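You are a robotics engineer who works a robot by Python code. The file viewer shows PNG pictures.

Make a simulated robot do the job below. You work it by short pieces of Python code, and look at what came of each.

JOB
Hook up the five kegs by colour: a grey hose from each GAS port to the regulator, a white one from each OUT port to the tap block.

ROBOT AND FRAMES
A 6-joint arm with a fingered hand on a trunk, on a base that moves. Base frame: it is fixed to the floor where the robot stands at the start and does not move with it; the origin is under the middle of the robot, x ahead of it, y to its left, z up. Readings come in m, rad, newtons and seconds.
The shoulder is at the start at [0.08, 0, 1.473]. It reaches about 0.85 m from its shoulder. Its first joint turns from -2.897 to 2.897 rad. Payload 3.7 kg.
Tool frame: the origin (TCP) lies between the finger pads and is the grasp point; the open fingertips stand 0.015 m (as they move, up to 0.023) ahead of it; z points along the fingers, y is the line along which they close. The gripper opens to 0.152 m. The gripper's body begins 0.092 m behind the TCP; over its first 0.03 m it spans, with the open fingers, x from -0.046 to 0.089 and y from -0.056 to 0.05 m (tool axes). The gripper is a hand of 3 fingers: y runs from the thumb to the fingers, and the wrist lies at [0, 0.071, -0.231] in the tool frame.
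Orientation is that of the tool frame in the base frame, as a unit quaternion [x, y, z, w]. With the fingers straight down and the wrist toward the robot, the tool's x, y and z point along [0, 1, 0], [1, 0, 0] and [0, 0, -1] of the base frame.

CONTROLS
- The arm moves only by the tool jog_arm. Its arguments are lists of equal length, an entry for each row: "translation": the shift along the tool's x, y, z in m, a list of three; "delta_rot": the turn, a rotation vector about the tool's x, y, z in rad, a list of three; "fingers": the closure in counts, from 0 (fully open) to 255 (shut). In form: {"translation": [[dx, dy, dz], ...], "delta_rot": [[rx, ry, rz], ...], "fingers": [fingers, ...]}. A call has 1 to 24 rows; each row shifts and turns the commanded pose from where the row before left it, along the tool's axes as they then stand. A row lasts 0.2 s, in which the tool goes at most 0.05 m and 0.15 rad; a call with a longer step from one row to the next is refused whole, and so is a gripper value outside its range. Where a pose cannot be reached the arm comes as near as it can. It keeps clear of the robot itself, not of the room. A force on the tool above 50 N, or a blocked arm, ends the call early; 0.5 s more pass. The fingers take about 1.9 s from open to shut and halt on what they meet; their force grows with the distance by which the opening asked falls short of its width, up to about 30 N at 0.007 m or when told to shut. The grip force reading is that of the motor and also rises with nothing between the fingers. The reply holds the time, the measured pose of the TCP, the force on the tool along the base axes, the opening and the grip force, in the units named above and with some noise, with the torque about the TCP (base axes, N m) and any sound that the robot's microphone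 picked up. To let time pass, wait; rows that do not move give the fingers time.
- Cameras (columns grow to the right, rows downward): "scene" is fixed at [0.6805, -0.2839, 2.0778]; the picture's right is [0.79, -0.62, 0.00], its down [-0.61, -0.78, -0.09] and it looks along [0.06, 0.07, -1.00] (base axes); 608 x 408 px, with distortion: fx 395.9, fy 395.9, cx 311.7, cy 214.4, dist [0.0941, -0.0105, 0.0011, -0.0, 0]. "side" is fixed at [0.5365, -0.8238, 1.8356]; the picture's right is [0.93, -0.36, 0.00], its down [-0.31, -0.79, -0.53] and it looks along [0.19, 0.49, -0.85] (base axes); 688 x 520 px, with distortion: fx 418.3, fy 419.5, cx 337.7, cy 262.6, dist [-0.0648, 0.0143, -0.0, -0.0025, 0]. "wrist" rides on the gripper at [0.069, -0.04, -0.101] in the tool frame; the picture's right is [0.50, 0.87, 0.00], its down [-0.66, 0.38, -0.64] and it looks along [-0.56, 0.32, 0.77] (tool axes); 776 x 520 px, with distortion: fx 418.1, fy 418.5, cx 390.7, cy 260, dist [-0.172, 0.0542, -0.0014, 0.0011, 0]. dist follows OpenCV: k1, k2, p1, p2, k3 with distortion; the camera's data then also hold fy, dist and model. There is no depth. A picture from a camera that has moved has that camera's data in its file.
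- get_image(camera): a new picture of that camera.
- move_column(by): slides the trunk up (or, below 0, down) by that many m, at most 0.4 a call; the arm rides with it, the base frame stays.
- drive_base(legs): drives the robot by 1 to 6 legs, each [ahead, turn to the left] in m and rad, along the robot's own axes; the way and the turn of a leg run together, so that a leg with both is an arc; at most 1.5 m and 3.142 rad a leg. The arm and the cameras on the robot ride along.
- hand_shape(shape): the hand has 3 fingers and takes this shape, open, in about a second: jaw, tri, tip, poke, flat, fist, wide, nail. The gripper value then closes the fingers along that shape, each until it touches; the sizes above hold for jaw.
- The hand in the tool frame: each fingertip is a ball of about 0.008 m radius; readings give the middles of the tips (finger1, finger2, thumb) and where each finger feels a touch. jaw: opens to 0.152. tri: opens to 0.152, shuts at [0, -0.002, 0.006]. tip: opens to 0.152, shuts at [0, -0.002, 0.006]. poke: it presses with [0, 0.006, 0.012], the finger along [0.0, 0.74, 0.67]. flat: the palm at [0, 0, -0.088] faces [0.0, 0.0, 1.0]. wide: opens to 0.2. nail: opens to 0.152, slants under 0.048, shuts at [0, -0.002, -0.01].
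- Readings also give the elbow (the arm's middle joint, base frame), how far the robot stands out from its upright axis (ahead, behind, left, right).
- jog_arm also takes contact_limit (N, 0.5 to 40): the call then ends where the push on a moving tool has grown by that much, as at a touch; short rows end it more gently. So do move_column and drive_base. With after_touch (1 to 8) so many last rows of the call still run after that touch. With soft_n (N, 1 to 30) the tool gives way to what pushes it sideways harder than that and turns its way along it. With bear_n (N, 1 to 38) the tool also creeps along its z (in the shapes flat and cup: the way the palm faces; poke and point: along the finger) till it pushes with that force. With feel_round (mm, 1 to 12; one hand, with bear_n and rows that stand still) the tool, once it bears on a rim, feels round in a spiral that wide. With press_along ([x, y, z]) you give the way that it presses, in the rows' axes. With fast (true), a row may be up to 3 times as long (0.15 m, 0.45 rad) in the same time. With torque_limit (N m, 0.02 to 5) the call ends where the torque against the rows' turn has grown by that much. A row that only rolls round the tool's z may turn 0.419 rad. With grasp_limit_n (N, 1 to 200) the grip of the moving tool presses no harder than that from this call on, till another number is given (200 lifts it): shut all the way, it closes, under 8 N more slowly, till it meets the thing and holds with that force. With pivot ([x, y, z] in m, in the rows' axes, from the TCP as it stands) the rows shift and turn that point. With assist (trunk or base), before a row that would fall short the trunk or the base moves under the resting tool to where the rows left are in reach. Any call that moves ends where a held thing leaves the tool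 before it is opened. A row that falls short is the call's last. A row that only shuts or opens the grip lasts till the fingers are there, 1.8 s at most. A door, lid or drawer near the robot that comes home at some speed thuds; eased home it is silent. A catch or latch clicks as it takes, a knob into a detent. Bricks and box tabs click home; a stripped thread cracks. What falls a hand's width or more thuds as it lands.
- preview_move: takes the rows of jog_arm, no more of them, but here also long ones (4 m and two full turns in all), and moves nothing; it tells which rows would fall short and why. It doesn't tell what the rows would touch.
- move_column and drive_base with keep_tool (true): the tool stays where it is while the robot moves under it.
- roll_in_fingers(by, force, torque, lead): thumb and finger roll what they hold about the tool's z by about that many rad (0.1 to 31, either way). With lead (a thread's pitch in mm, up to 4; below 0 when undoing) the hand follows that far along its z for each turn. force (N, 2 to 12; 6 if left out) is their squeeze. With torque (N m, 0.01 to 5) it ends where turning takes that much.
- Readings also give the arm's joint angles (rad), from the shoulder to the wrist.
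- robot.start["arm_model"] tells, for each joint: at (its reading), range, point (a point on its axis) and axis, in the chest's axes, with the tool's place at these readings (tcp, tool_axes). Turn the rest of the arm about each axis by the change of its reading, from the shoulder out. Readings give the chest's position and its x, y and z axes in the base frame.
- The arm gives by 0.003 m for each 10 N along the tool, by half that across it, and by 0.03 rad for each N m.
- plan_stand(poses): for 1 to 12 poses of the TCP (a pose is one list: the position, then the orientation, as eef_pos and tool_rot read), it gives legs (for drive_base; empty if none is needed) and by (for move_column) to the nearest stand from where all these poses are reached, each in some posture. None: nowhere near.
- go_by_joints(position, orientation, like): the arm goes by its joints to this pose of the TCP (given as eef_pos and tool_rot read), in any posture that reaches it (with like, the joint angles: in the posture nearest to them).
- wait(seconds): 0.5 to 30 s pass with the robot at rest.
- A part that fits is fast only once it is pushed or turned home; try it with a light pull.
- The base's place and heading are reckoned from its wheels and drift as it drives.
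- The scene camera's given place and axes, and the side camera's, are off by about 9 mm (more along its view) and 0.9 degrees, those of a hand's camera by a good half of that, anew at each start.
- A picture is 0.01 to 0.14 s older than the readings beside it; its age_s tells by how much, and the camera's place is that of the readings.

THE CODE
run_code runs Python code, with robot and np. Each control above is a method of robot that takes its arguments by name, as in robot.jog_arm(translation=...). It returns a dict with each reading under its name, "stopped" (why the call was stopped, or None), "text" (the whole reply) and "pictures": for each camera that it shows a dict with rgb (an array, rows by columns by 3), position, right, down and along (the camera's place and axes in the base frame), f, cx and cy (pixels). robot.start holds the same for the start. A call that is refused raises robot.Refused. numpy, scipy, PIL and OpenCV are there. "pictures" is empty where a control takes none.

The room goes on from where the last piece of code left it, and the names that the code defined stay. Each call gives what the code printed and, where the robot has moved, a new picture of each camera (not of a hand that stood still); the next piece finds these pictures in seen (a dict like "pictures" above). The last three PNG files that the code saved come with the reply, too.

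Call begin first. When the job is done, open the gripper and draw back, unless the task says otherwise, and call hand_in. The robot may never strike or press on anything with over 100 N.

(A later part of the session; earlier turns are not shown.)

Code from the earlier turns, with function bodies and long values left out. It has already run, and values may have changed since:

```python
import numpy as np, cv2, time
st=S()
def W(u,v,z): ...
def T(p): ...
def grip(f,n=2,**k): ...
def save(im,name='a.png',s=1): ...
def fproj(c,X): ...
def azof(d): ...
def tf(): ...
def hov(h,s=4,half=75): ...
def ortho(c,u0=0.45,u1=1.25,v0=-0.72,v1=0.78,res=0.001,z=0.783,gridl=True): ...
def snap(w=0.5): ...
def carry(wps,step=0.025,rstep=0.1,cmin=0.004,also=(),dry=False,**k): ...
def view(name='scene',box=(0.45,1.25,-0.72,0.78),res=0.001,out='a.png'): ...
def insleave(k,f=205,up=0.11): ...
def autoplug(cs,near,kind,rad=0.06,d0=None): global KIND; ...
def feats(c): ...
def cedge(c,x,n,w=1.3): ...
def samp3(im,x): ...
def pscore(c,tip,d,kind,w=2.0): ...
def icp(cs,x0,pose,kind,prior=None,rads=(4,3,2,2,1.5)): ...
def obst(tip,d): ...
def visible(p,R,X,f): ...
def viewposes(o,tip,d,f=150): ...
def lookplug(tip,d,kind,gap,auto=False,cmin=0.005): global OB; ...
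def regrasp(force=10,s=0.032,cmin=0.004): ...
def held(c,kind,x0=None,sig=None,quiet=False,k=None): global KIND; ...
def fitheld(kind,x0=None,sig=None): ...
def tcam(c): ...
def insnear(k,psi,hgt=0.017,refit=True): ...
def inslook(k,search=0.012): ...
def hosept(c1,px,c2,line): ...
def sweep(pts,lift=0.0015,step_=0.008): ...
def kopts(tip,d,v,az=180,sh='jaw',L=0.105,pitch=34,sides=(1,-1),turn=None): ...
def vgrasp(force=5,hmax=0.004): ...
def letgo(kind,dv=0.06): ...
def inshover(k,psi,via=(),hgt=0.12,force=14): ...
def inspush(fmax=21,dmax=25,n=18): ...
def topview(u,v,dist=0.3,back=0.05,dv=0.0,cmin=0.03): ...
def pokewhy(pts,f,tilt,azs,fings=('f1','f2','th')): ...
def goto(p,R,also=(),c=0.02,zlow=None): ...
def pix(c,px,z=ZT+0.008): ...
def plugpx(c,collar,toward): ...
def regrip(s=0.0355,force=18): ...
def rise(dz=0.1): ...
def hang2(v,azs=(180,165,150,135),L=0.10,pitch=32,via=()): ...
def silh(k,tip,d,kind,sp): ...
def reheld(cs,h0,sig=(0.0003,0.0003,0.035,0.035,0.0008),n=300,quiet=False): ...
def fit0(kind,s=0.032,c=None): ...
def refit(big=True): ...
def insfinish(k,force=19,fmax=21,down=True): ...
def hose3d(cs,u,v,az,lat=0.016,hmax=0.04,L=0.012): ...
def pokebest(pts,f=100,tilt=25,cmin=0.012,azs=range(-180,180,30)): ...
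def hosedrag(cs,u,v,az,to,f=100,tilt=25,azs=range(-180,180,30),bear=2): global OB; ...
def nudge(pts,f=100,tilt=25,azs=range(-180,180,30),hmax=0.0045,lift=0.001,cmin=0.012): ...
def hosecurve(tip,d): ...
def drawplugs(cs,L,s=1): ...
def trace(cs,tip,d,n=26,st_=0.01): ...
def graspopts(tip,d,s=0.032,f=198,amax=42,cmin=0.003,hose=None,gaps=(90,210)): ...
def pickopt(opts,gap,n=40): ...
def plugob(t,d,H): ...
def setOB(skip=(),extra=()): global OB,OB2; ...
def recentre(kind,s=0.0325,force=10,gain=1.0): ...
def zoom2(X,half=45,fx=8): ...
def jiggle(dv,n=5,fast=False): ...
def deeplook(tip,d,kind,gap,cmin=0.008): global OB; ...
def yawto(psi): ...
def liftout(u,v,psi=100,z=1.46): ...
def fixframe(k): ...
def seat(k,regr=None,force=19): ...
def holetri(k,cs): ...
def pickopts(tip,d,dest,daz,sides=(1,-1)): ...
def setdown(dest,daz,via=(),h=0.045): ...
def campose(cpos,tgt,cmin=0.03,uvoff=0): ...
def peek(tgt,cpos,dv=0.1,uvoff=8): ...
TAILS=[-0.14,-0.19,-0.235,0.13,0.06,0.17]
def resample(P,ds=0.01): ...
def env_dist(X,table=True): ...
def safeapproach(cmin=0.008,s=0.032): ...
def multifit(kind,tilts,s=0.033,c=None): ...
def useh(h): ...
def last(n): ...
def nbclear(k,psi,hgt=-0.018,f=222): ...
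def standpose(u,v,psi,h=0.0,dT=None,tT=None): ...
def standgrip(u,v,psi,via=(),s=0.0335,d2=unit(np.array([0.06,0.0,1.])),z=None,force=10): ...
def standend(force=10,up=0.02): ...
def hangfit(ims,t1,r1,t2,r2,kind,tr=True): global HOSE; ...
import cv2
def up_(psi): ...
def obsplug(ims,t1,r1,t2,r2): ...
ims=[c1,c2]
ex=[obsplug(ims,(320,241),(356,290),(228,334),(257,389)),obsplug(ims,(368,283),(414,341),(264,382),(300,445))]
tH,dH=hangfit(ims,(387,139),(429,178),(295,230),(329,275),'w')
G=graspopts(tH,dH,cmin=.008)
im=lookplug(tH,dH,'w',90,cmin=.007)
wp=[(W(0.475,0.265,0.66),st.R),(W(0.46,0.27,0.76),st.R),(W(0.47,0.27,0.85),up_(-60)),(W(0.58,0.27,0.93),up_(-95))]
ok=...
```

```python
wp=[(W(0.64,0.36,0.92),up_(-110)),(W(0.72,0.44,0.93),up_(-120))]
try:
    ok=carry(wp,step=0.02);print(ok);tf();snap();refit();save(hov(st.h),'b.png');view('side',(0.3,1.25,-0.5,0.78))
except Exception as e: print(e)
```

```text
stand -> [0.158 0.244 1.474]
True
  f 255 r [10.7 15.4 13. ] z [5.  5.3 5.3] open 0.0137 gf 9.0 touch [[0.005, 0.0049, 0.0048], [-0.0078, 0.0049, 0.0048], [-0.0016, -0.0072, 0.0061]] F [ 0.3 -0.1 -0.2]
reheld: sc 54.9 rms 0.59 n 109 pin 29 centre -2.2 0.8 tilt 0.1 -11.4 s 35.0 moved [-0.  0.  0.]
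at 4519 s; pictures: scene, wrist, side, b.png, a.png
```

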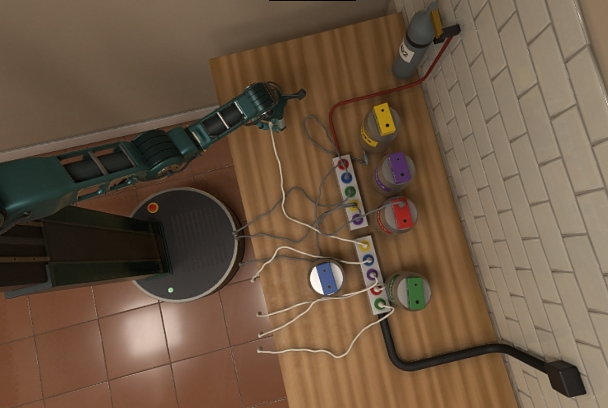

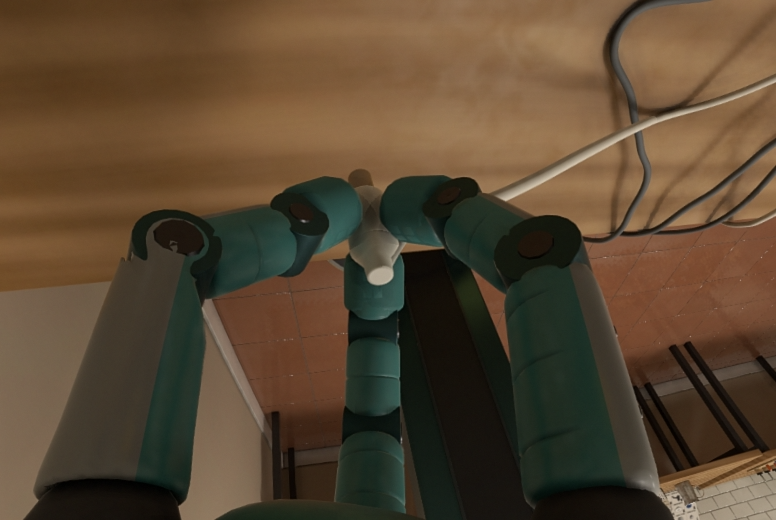

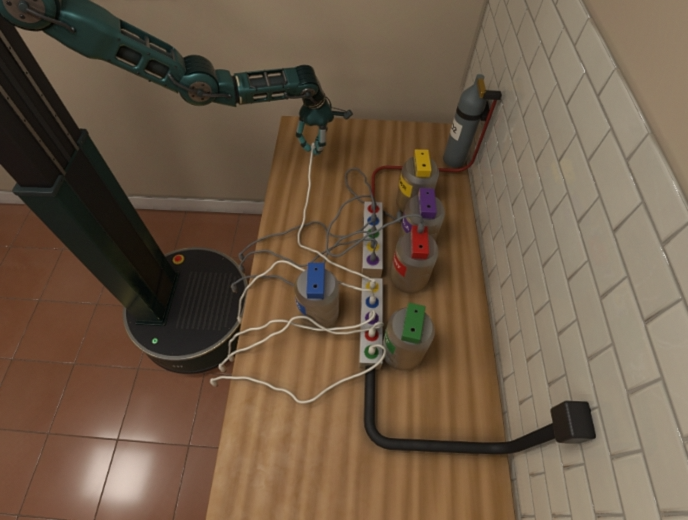

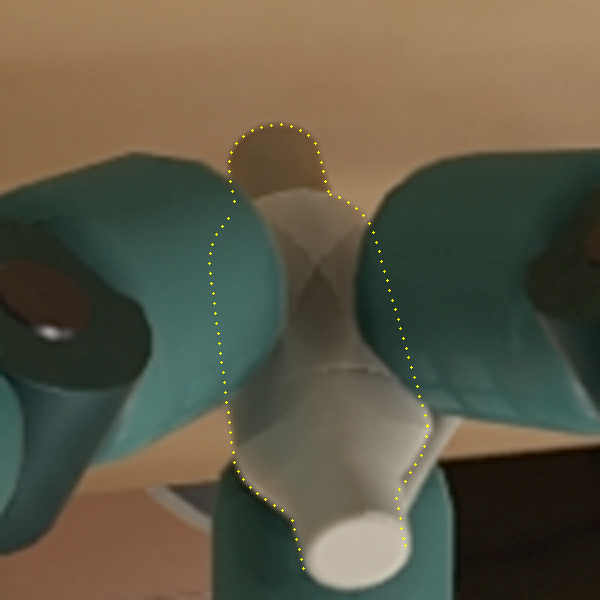

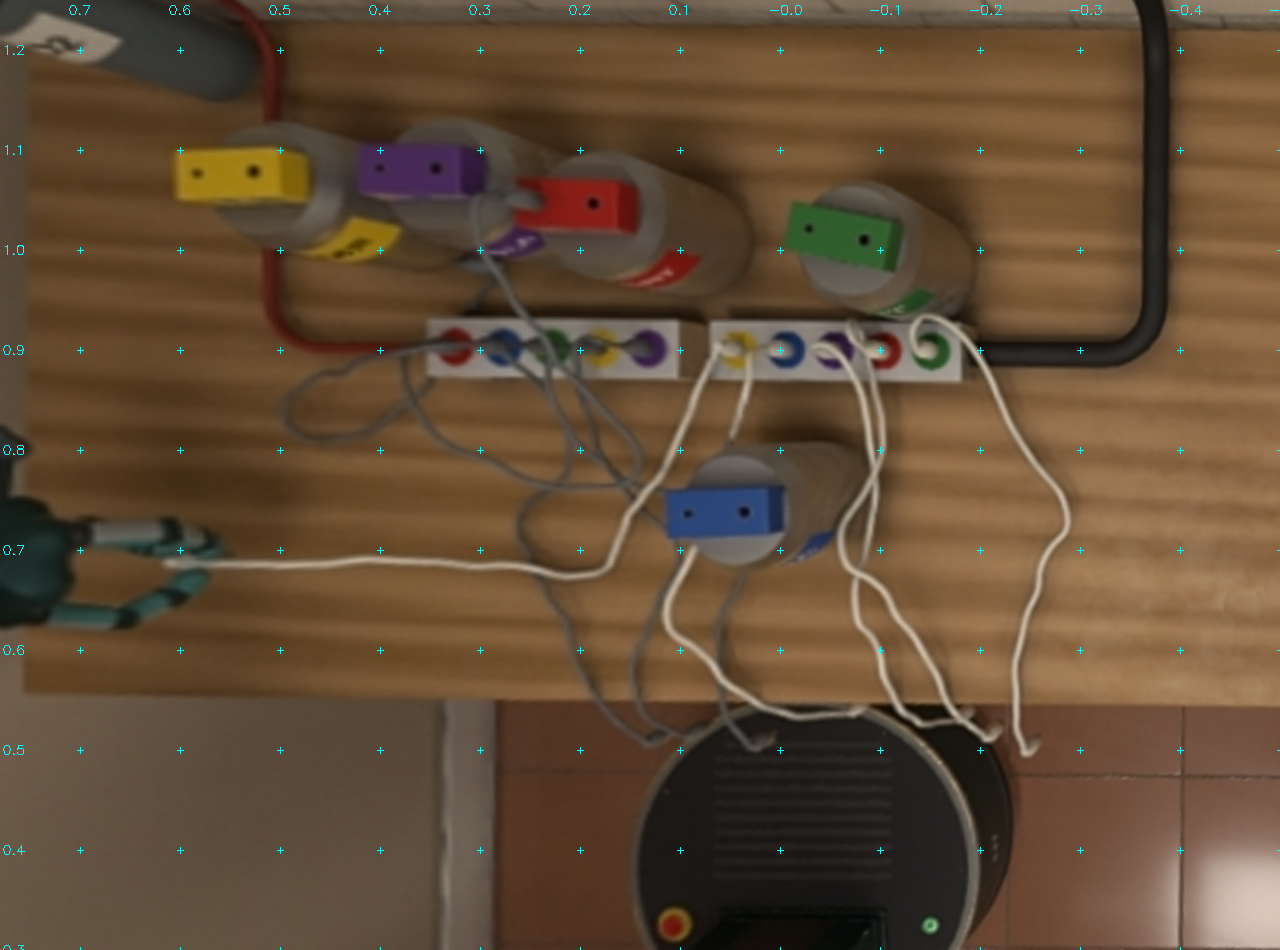

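```python
st.cA=st.c
im=inshover('Y2',-135,via=[(W(0.80,0.42,1.03),up_(-125)),(W(0.93,0.37,1.08),up_(-135))],hgt=0.06,force=10)
save(im,'b.png');view('side',(0.3,1.25,-0.5,0.78));print(T(st.cp));tf()
```

```text
stand -> [0.435 0.241 1.473]
reheld: sc 55.2 rms 0.62 n 105 pin 28 centre -1.9 0.5 tilt -0.4 -10.7 s 34.3 moved [ 0.1  0.3 -0.6]
hole q 0.75 off nominal [ 4.8 -0.3  0. ] tip-hole [-3.7  1.2 28.7]
reheld: sc 55.1 rms 0.59 n 102 pin 28 centre -1.6 0.3 tilt -0.3 -10.2 s 33.9 moved [ 0.3  0.2 -0.4]
hole q 0.74 off nominal [ 4.7 -0.4  0. ] tip-hole [-0.9 -0.6 17.4]
[0.4352 0.2412 1.4733]
  f 255 r [10.7 15.4 13. ] z [5.  5.3 5.3] open 0.0131 gf 9.8 touch [[0.0049, 0.0051, 0.0047], [-0.0082, 0.0053, 0.0053], [-0.0013, -0.0074, 0.0053]] F [-0.4  0.2 -0.3]
at 4534 s; pictures: scene, wrist, side, b.png, a.png
```

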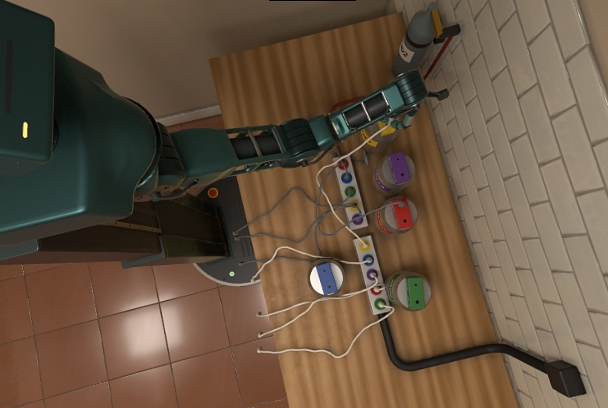

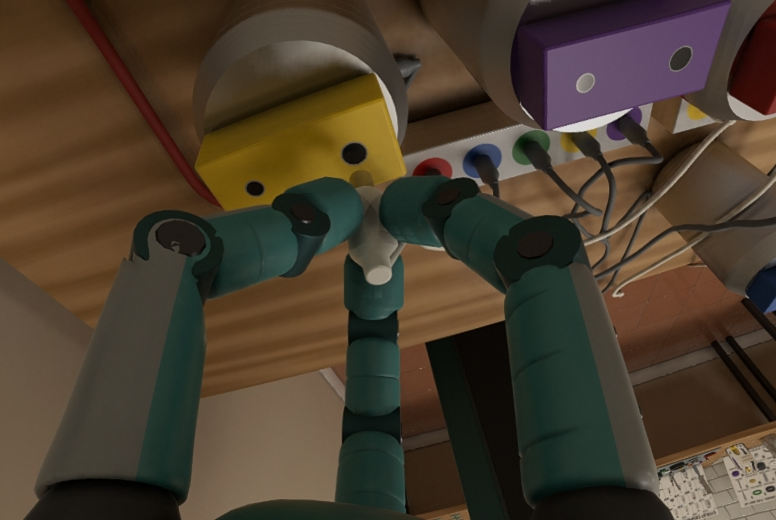

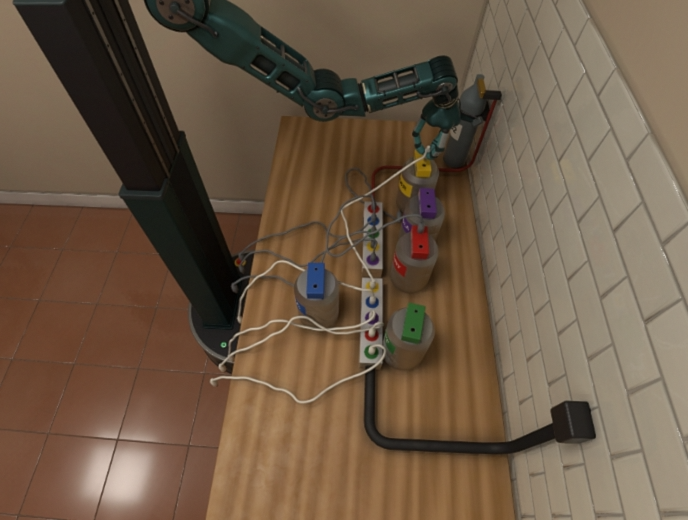

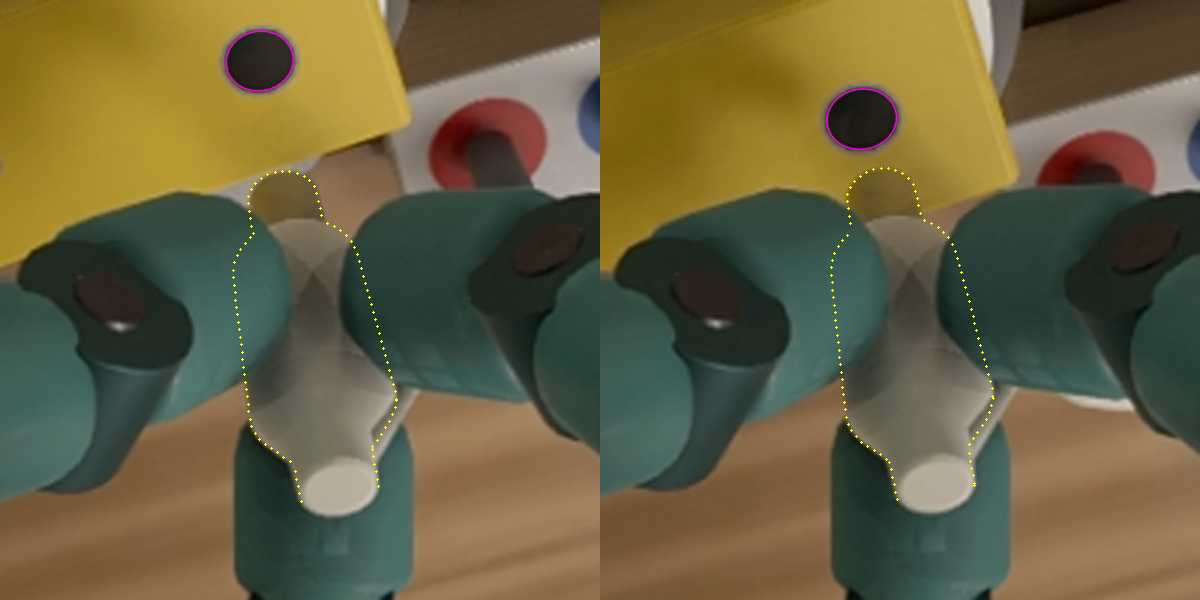

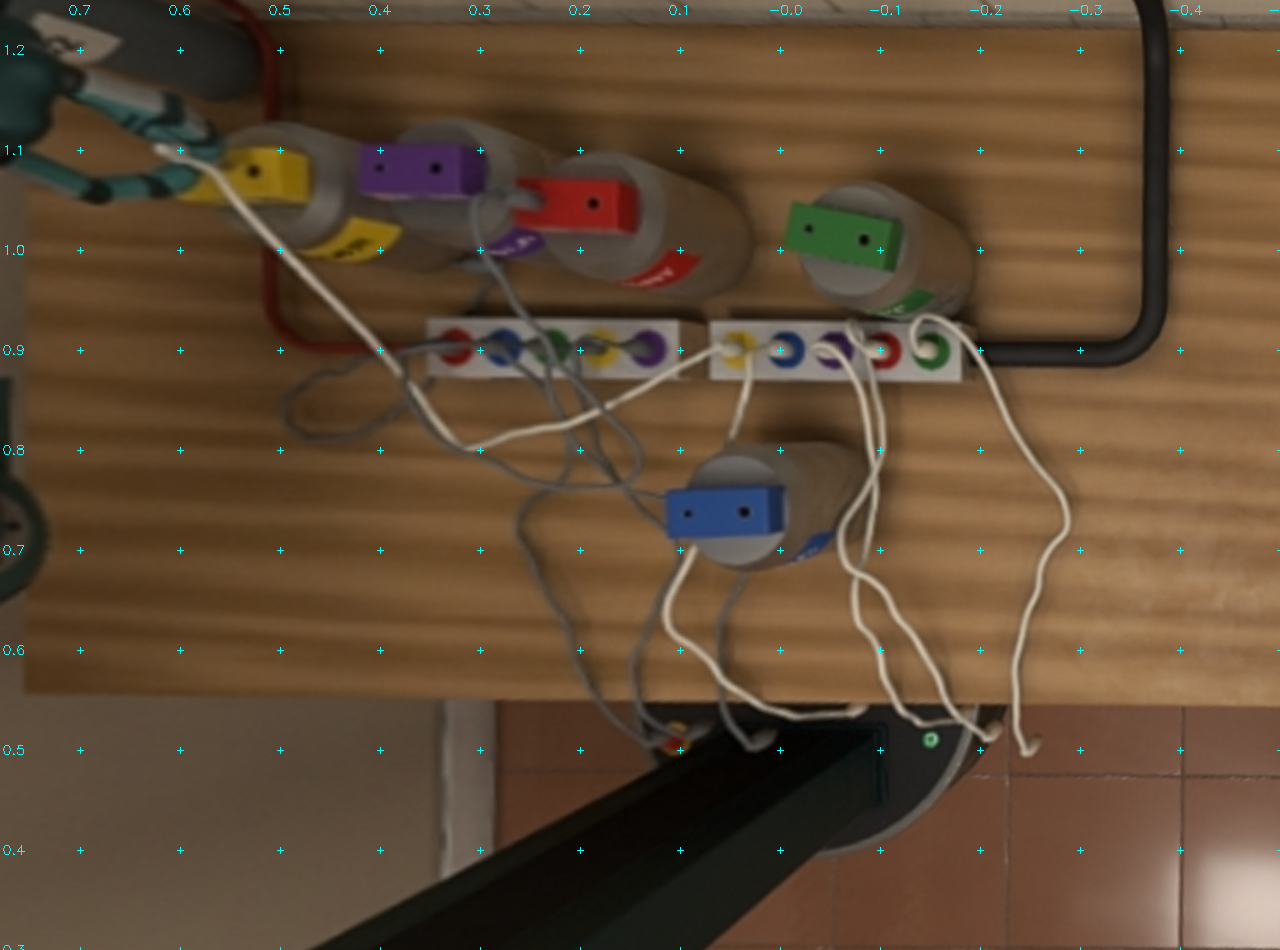

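```python
ok=seat('Y2');print(ok)
if ok:
    fixframe('Y2');insleave('Y2',f=205,up=0.11);TAILS[:]=[-0.14,-0.19,-0.235,0.005,0.06,0.165,0.175];setOB()
view('side',(0.3,1.25,-0.5,0.78))
```

```text
left [-1.1 -0.2  0.3]
STOPPED: stopped in row 9: the force on the tool changed by as much as was asked; th
tip-hole [ 1.1  0.4 -5.5] F [-0.8  0.3  0.9] touch [[4.9, 5.3, 5.3], [-8.0, 4.7, 5.7], [-0.5, -7.0, 6.0]]
5.3:2(0) 7.4:4(0) 9.2:4(1) 9.9:3(0) 11.9:5(1)
tip-hole [  1.    0.3 -11. ] F [-0.9  0.5  4.9] touch [[4.7, 4.1, 5.1], [-8.3, 5.1, 5.4], [-1.6, -6.5, 5.9]]
  >> heard: snap
12.1:6(1) 12.3:7(1) 13.3:9(1) 13.3:11(1) 13.8:13(2) 14.8:14(2) 18.0:11(1) 18.4:12(2) 18.0:15(2)
tip-hole [  0.5   0.7 -17.9] F [-2.3  0.  15. ] touch [[4.2, 4.2, 4.5], [-9.2, 4.2, 4.9], [-0.8, -6.6, 4.6]]
True
  unload depth 18.5 F [0.6 0.1 0.9]
  unload depth 18.1 F [-0.6 -0.1 -3.8]
  unload depth 18.4 F [ 0.1 -0.2  0.1]
pull test ok ['R1', 'Rblue', 'Rgreen', 'Rpurple', 'Rred', 'Ryellow', 'Tblue', 'Tgreen', 'Tpurple', 'Tred', 'Tyellow', 'Y2']
at 4569 s; pictures: scene, wrist, side, a.png
```

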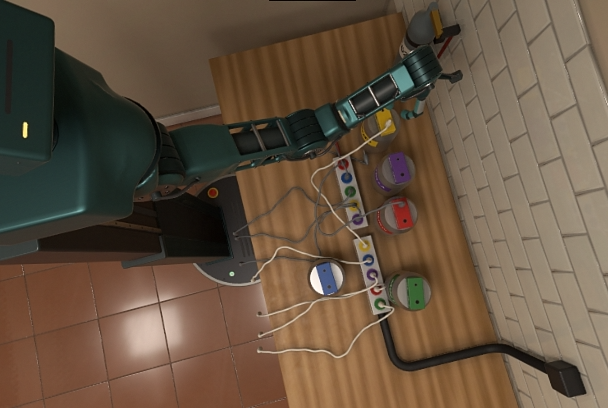

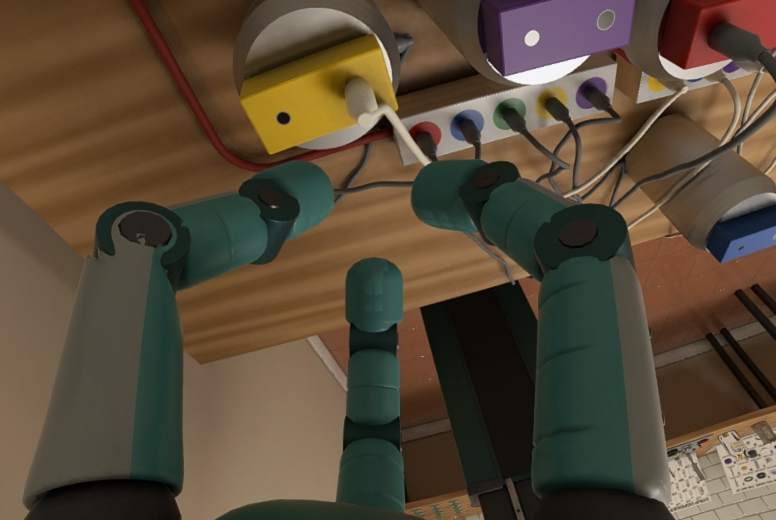

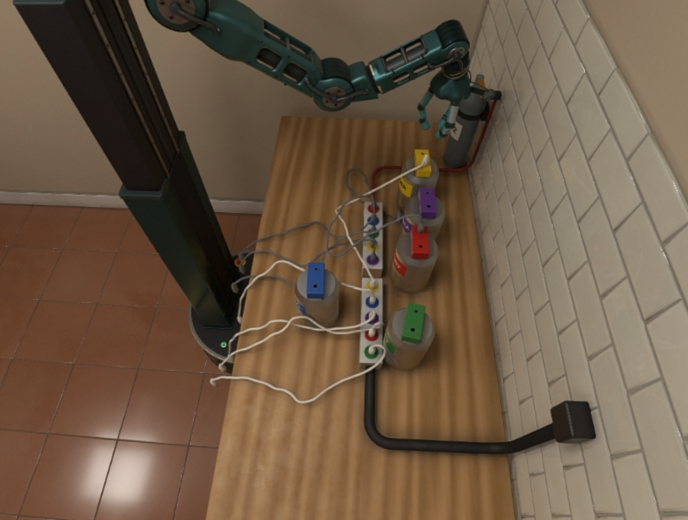

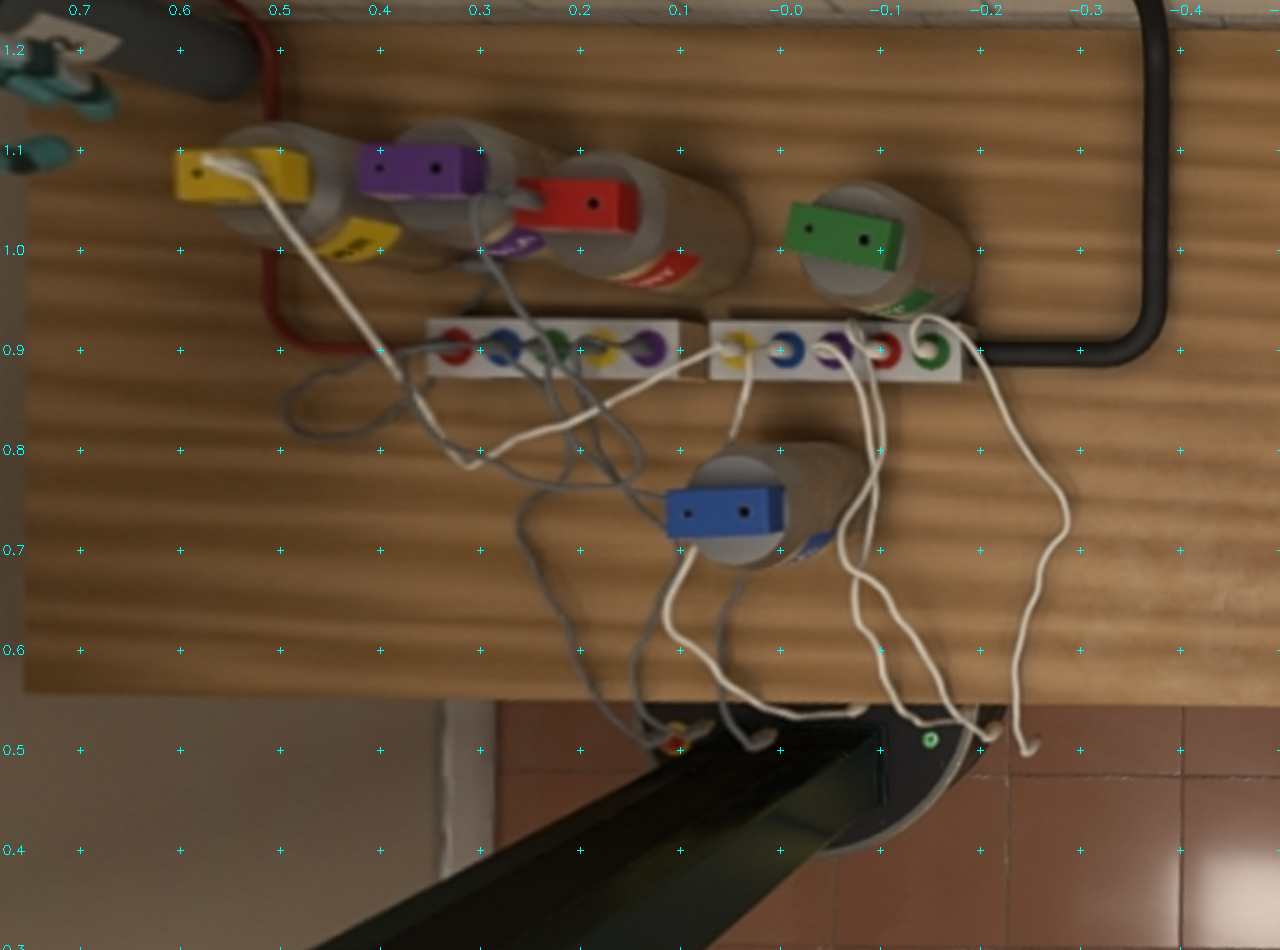

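```python
rise(0.06);grip(0,3)
cA=topview(0.80,0.15,0.30,back=0.10,dv=0.06)
save(cA['rgb'],'a.png',s=2);print(T(st.cp),T(cA['position']))
```

```text
stand -> [0.281 0.246 1.474]
[0.2838 0.2448 1.4738] [0.7027 0.2058 1.0859]
at 4581 s; pictures: scene, wrist, side, a.png
```

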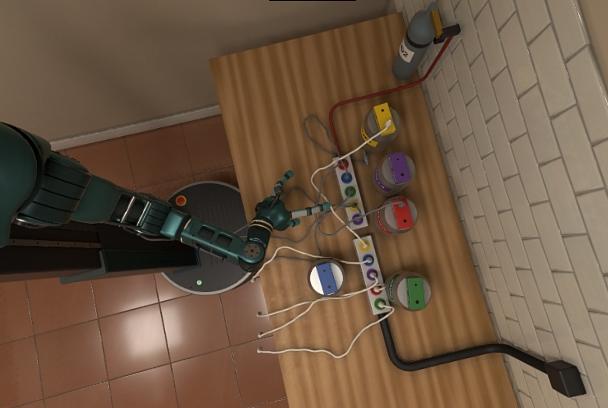

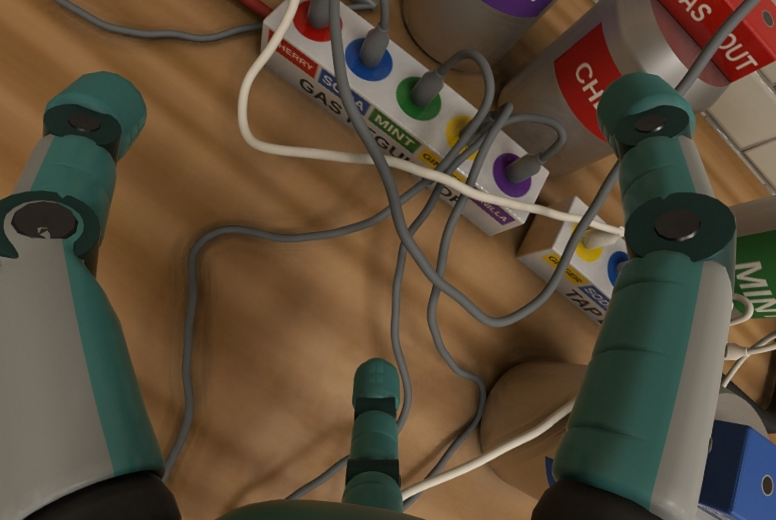

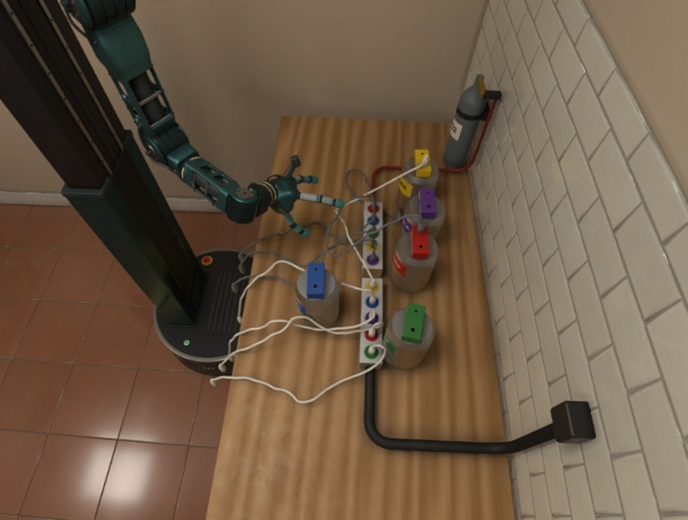

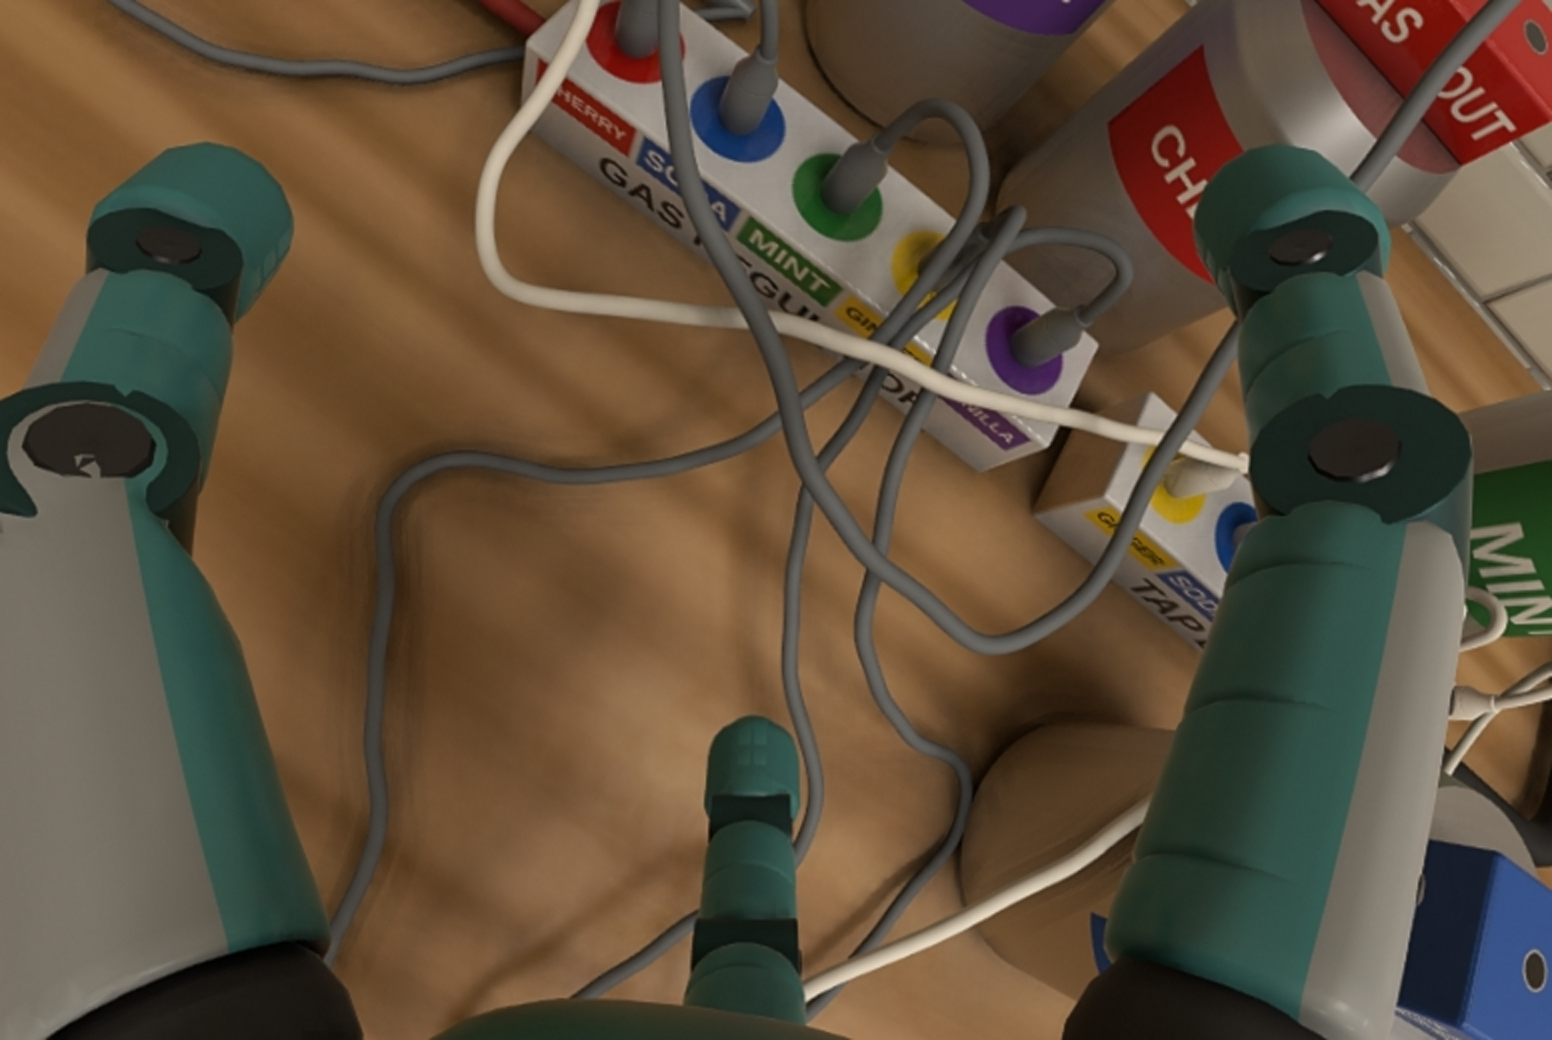

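```python
Xc=W(0.84,0.155,0.87)
def cropat(c,X,half=130,s=3):
    u_,v_=fproj(c,X).astype(int);x0=int(np.clip(u_-half,0,776-2*half));y0=int(np.clip(v_-half,0,520-2*half))
    return cv2.resize(c['rgb'][y0:y0+2*half,x0:x0+2*half],None,fx=s,fy=s,interpolation=cv2.INTER_CUBIC)
outs=[cropat(cA,Xc)]
cB=topview(0.86,0.13,0.26,back=0.14,dv=0.22);outs.append(cropat(cB,Xc))
save(np.hstack(outs),'a.png');print(T(cB['position']))
```

```text
[0.7231 0.3526 1.0452]
at 4584 s; pictures: scene, wrist, side, a.png
```

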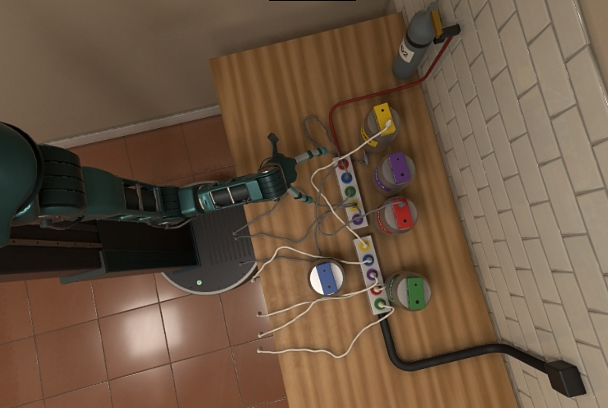

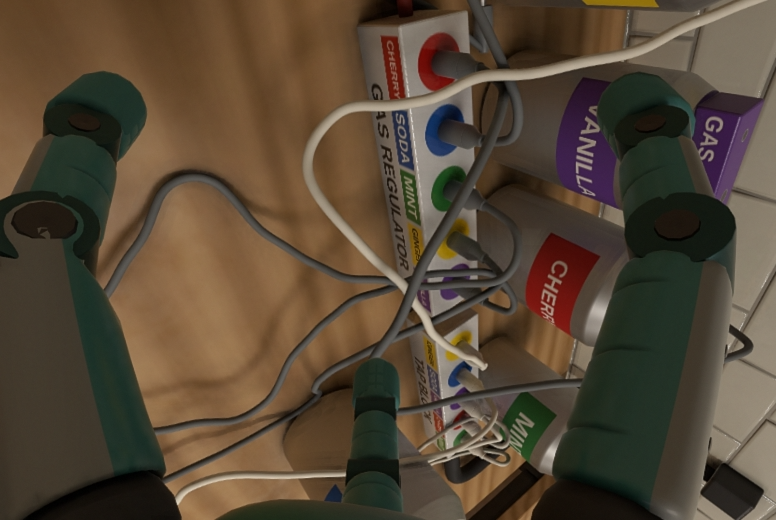

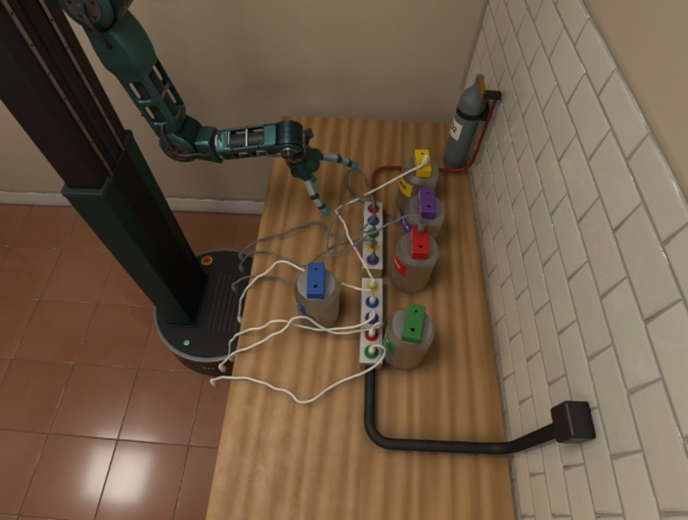

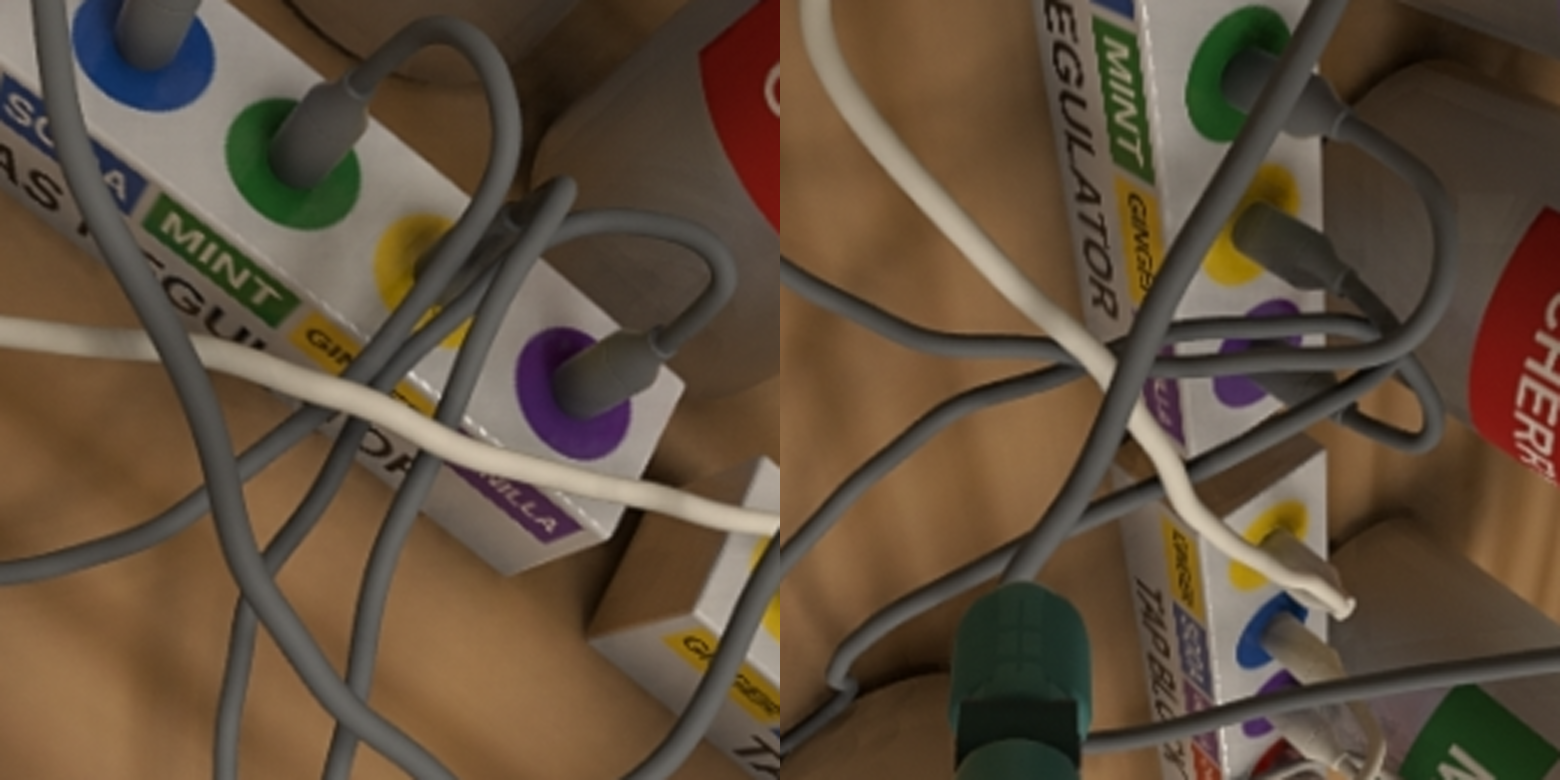

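```python
cT=topview(0.62,0.10,0.33,back=0.04)
print(T(st.cp),T(cT['position']));save(ortho(cT,0.42,0.9,-0.3,0.4,0.0005,z=0.79),'a.png')
```

```text
[0.2839 0.2449 1.4738] [0.5765 0.1022 1.1138]
at 4592 s; pictures: scene, wrist, side, a.png
```

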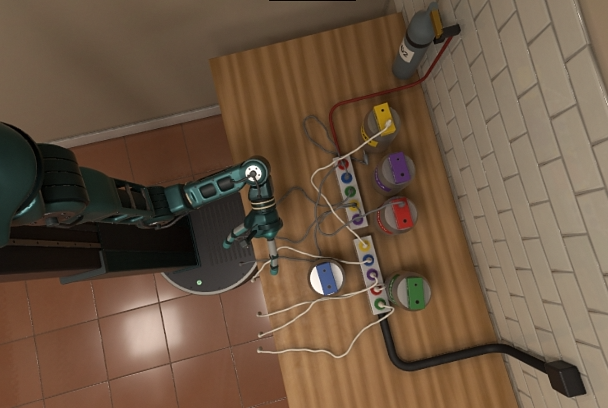

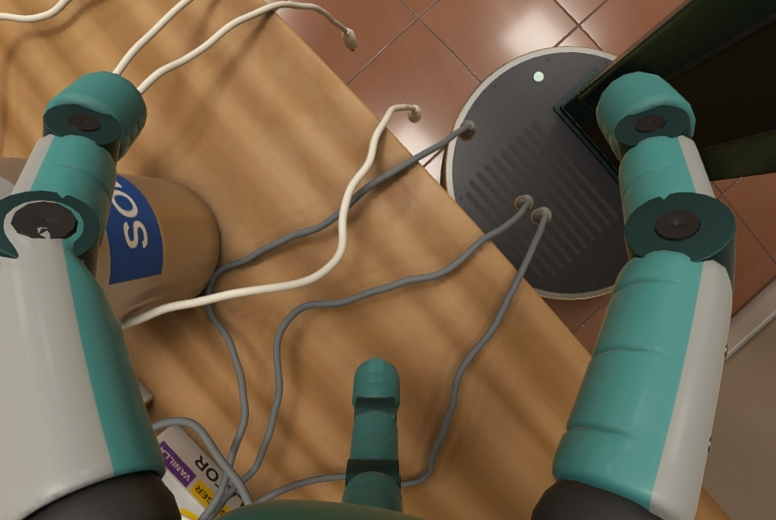

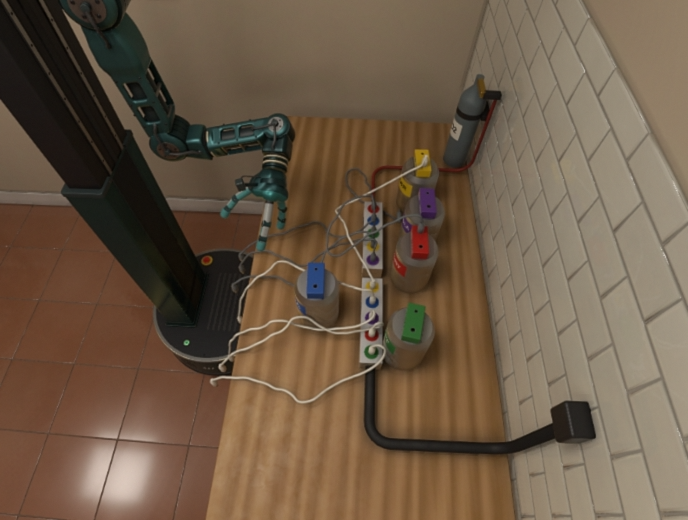

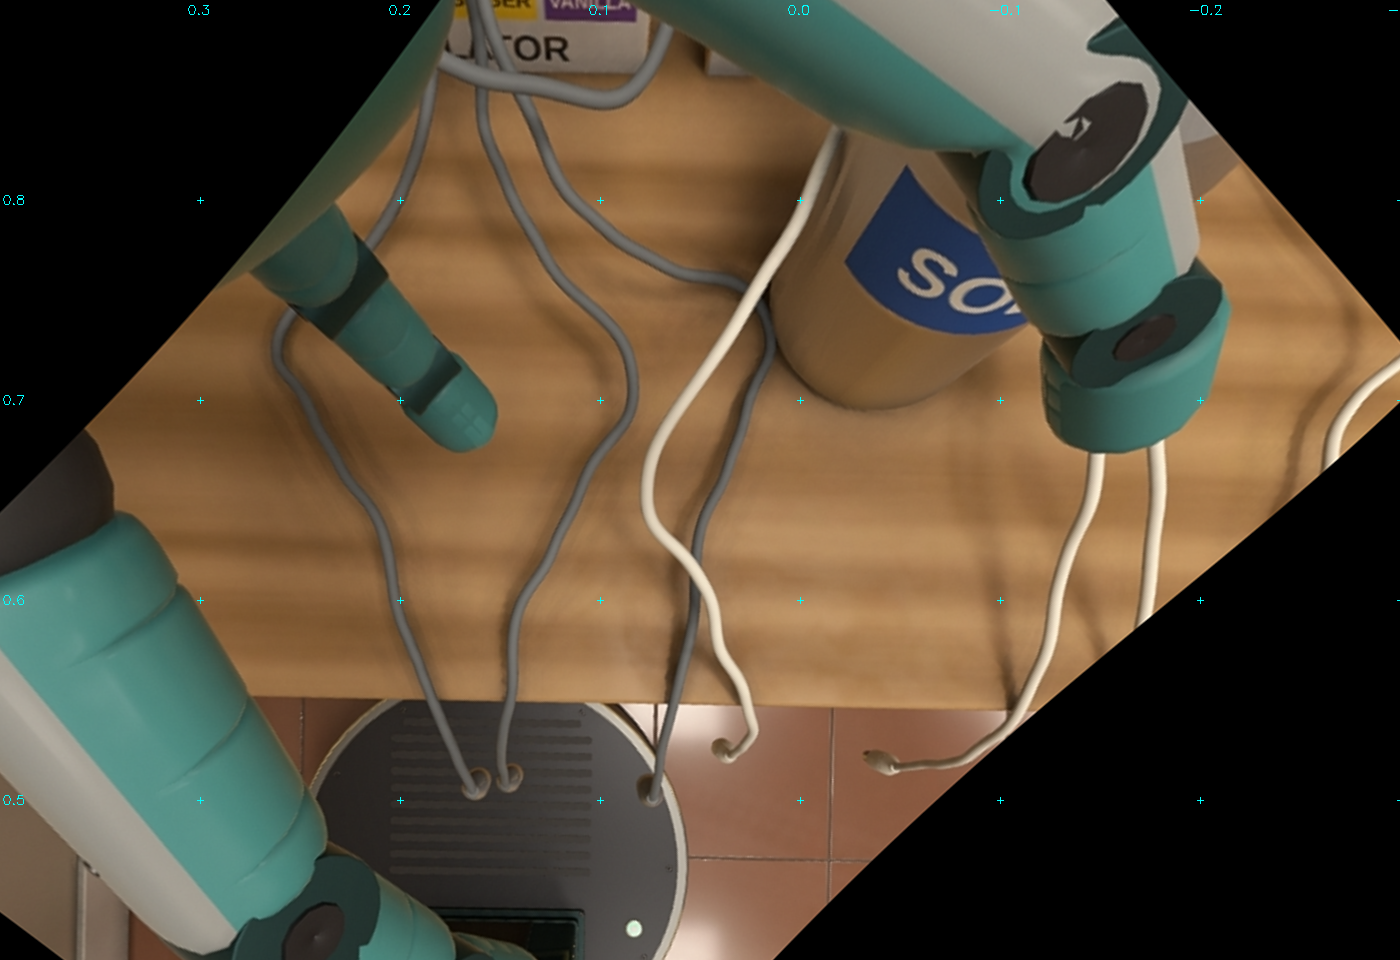

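```python
ok,im=nudge([(0.574,0.169),(0.574,0.24),(0.574,0.295)],cmin=0.012);print(ok);save(im,'b.png')
rise(0.08);snap(1.0);view('side',(0.3,1.25,-0.5,0.78))
```

```text
poke (np.float64(0.2794851498981673), 'f2', 60)
  stand -> [0.237 0.246 1.474]
STOPPED: stopped in row 17: the force on the tool changed by as much as was asked; t
touch height 1.2 [None, [-0.0475, 0.0294, 0.0155], None]
True
at 4615 s; pictures: scene, wrist, side, b.png, a.png
```

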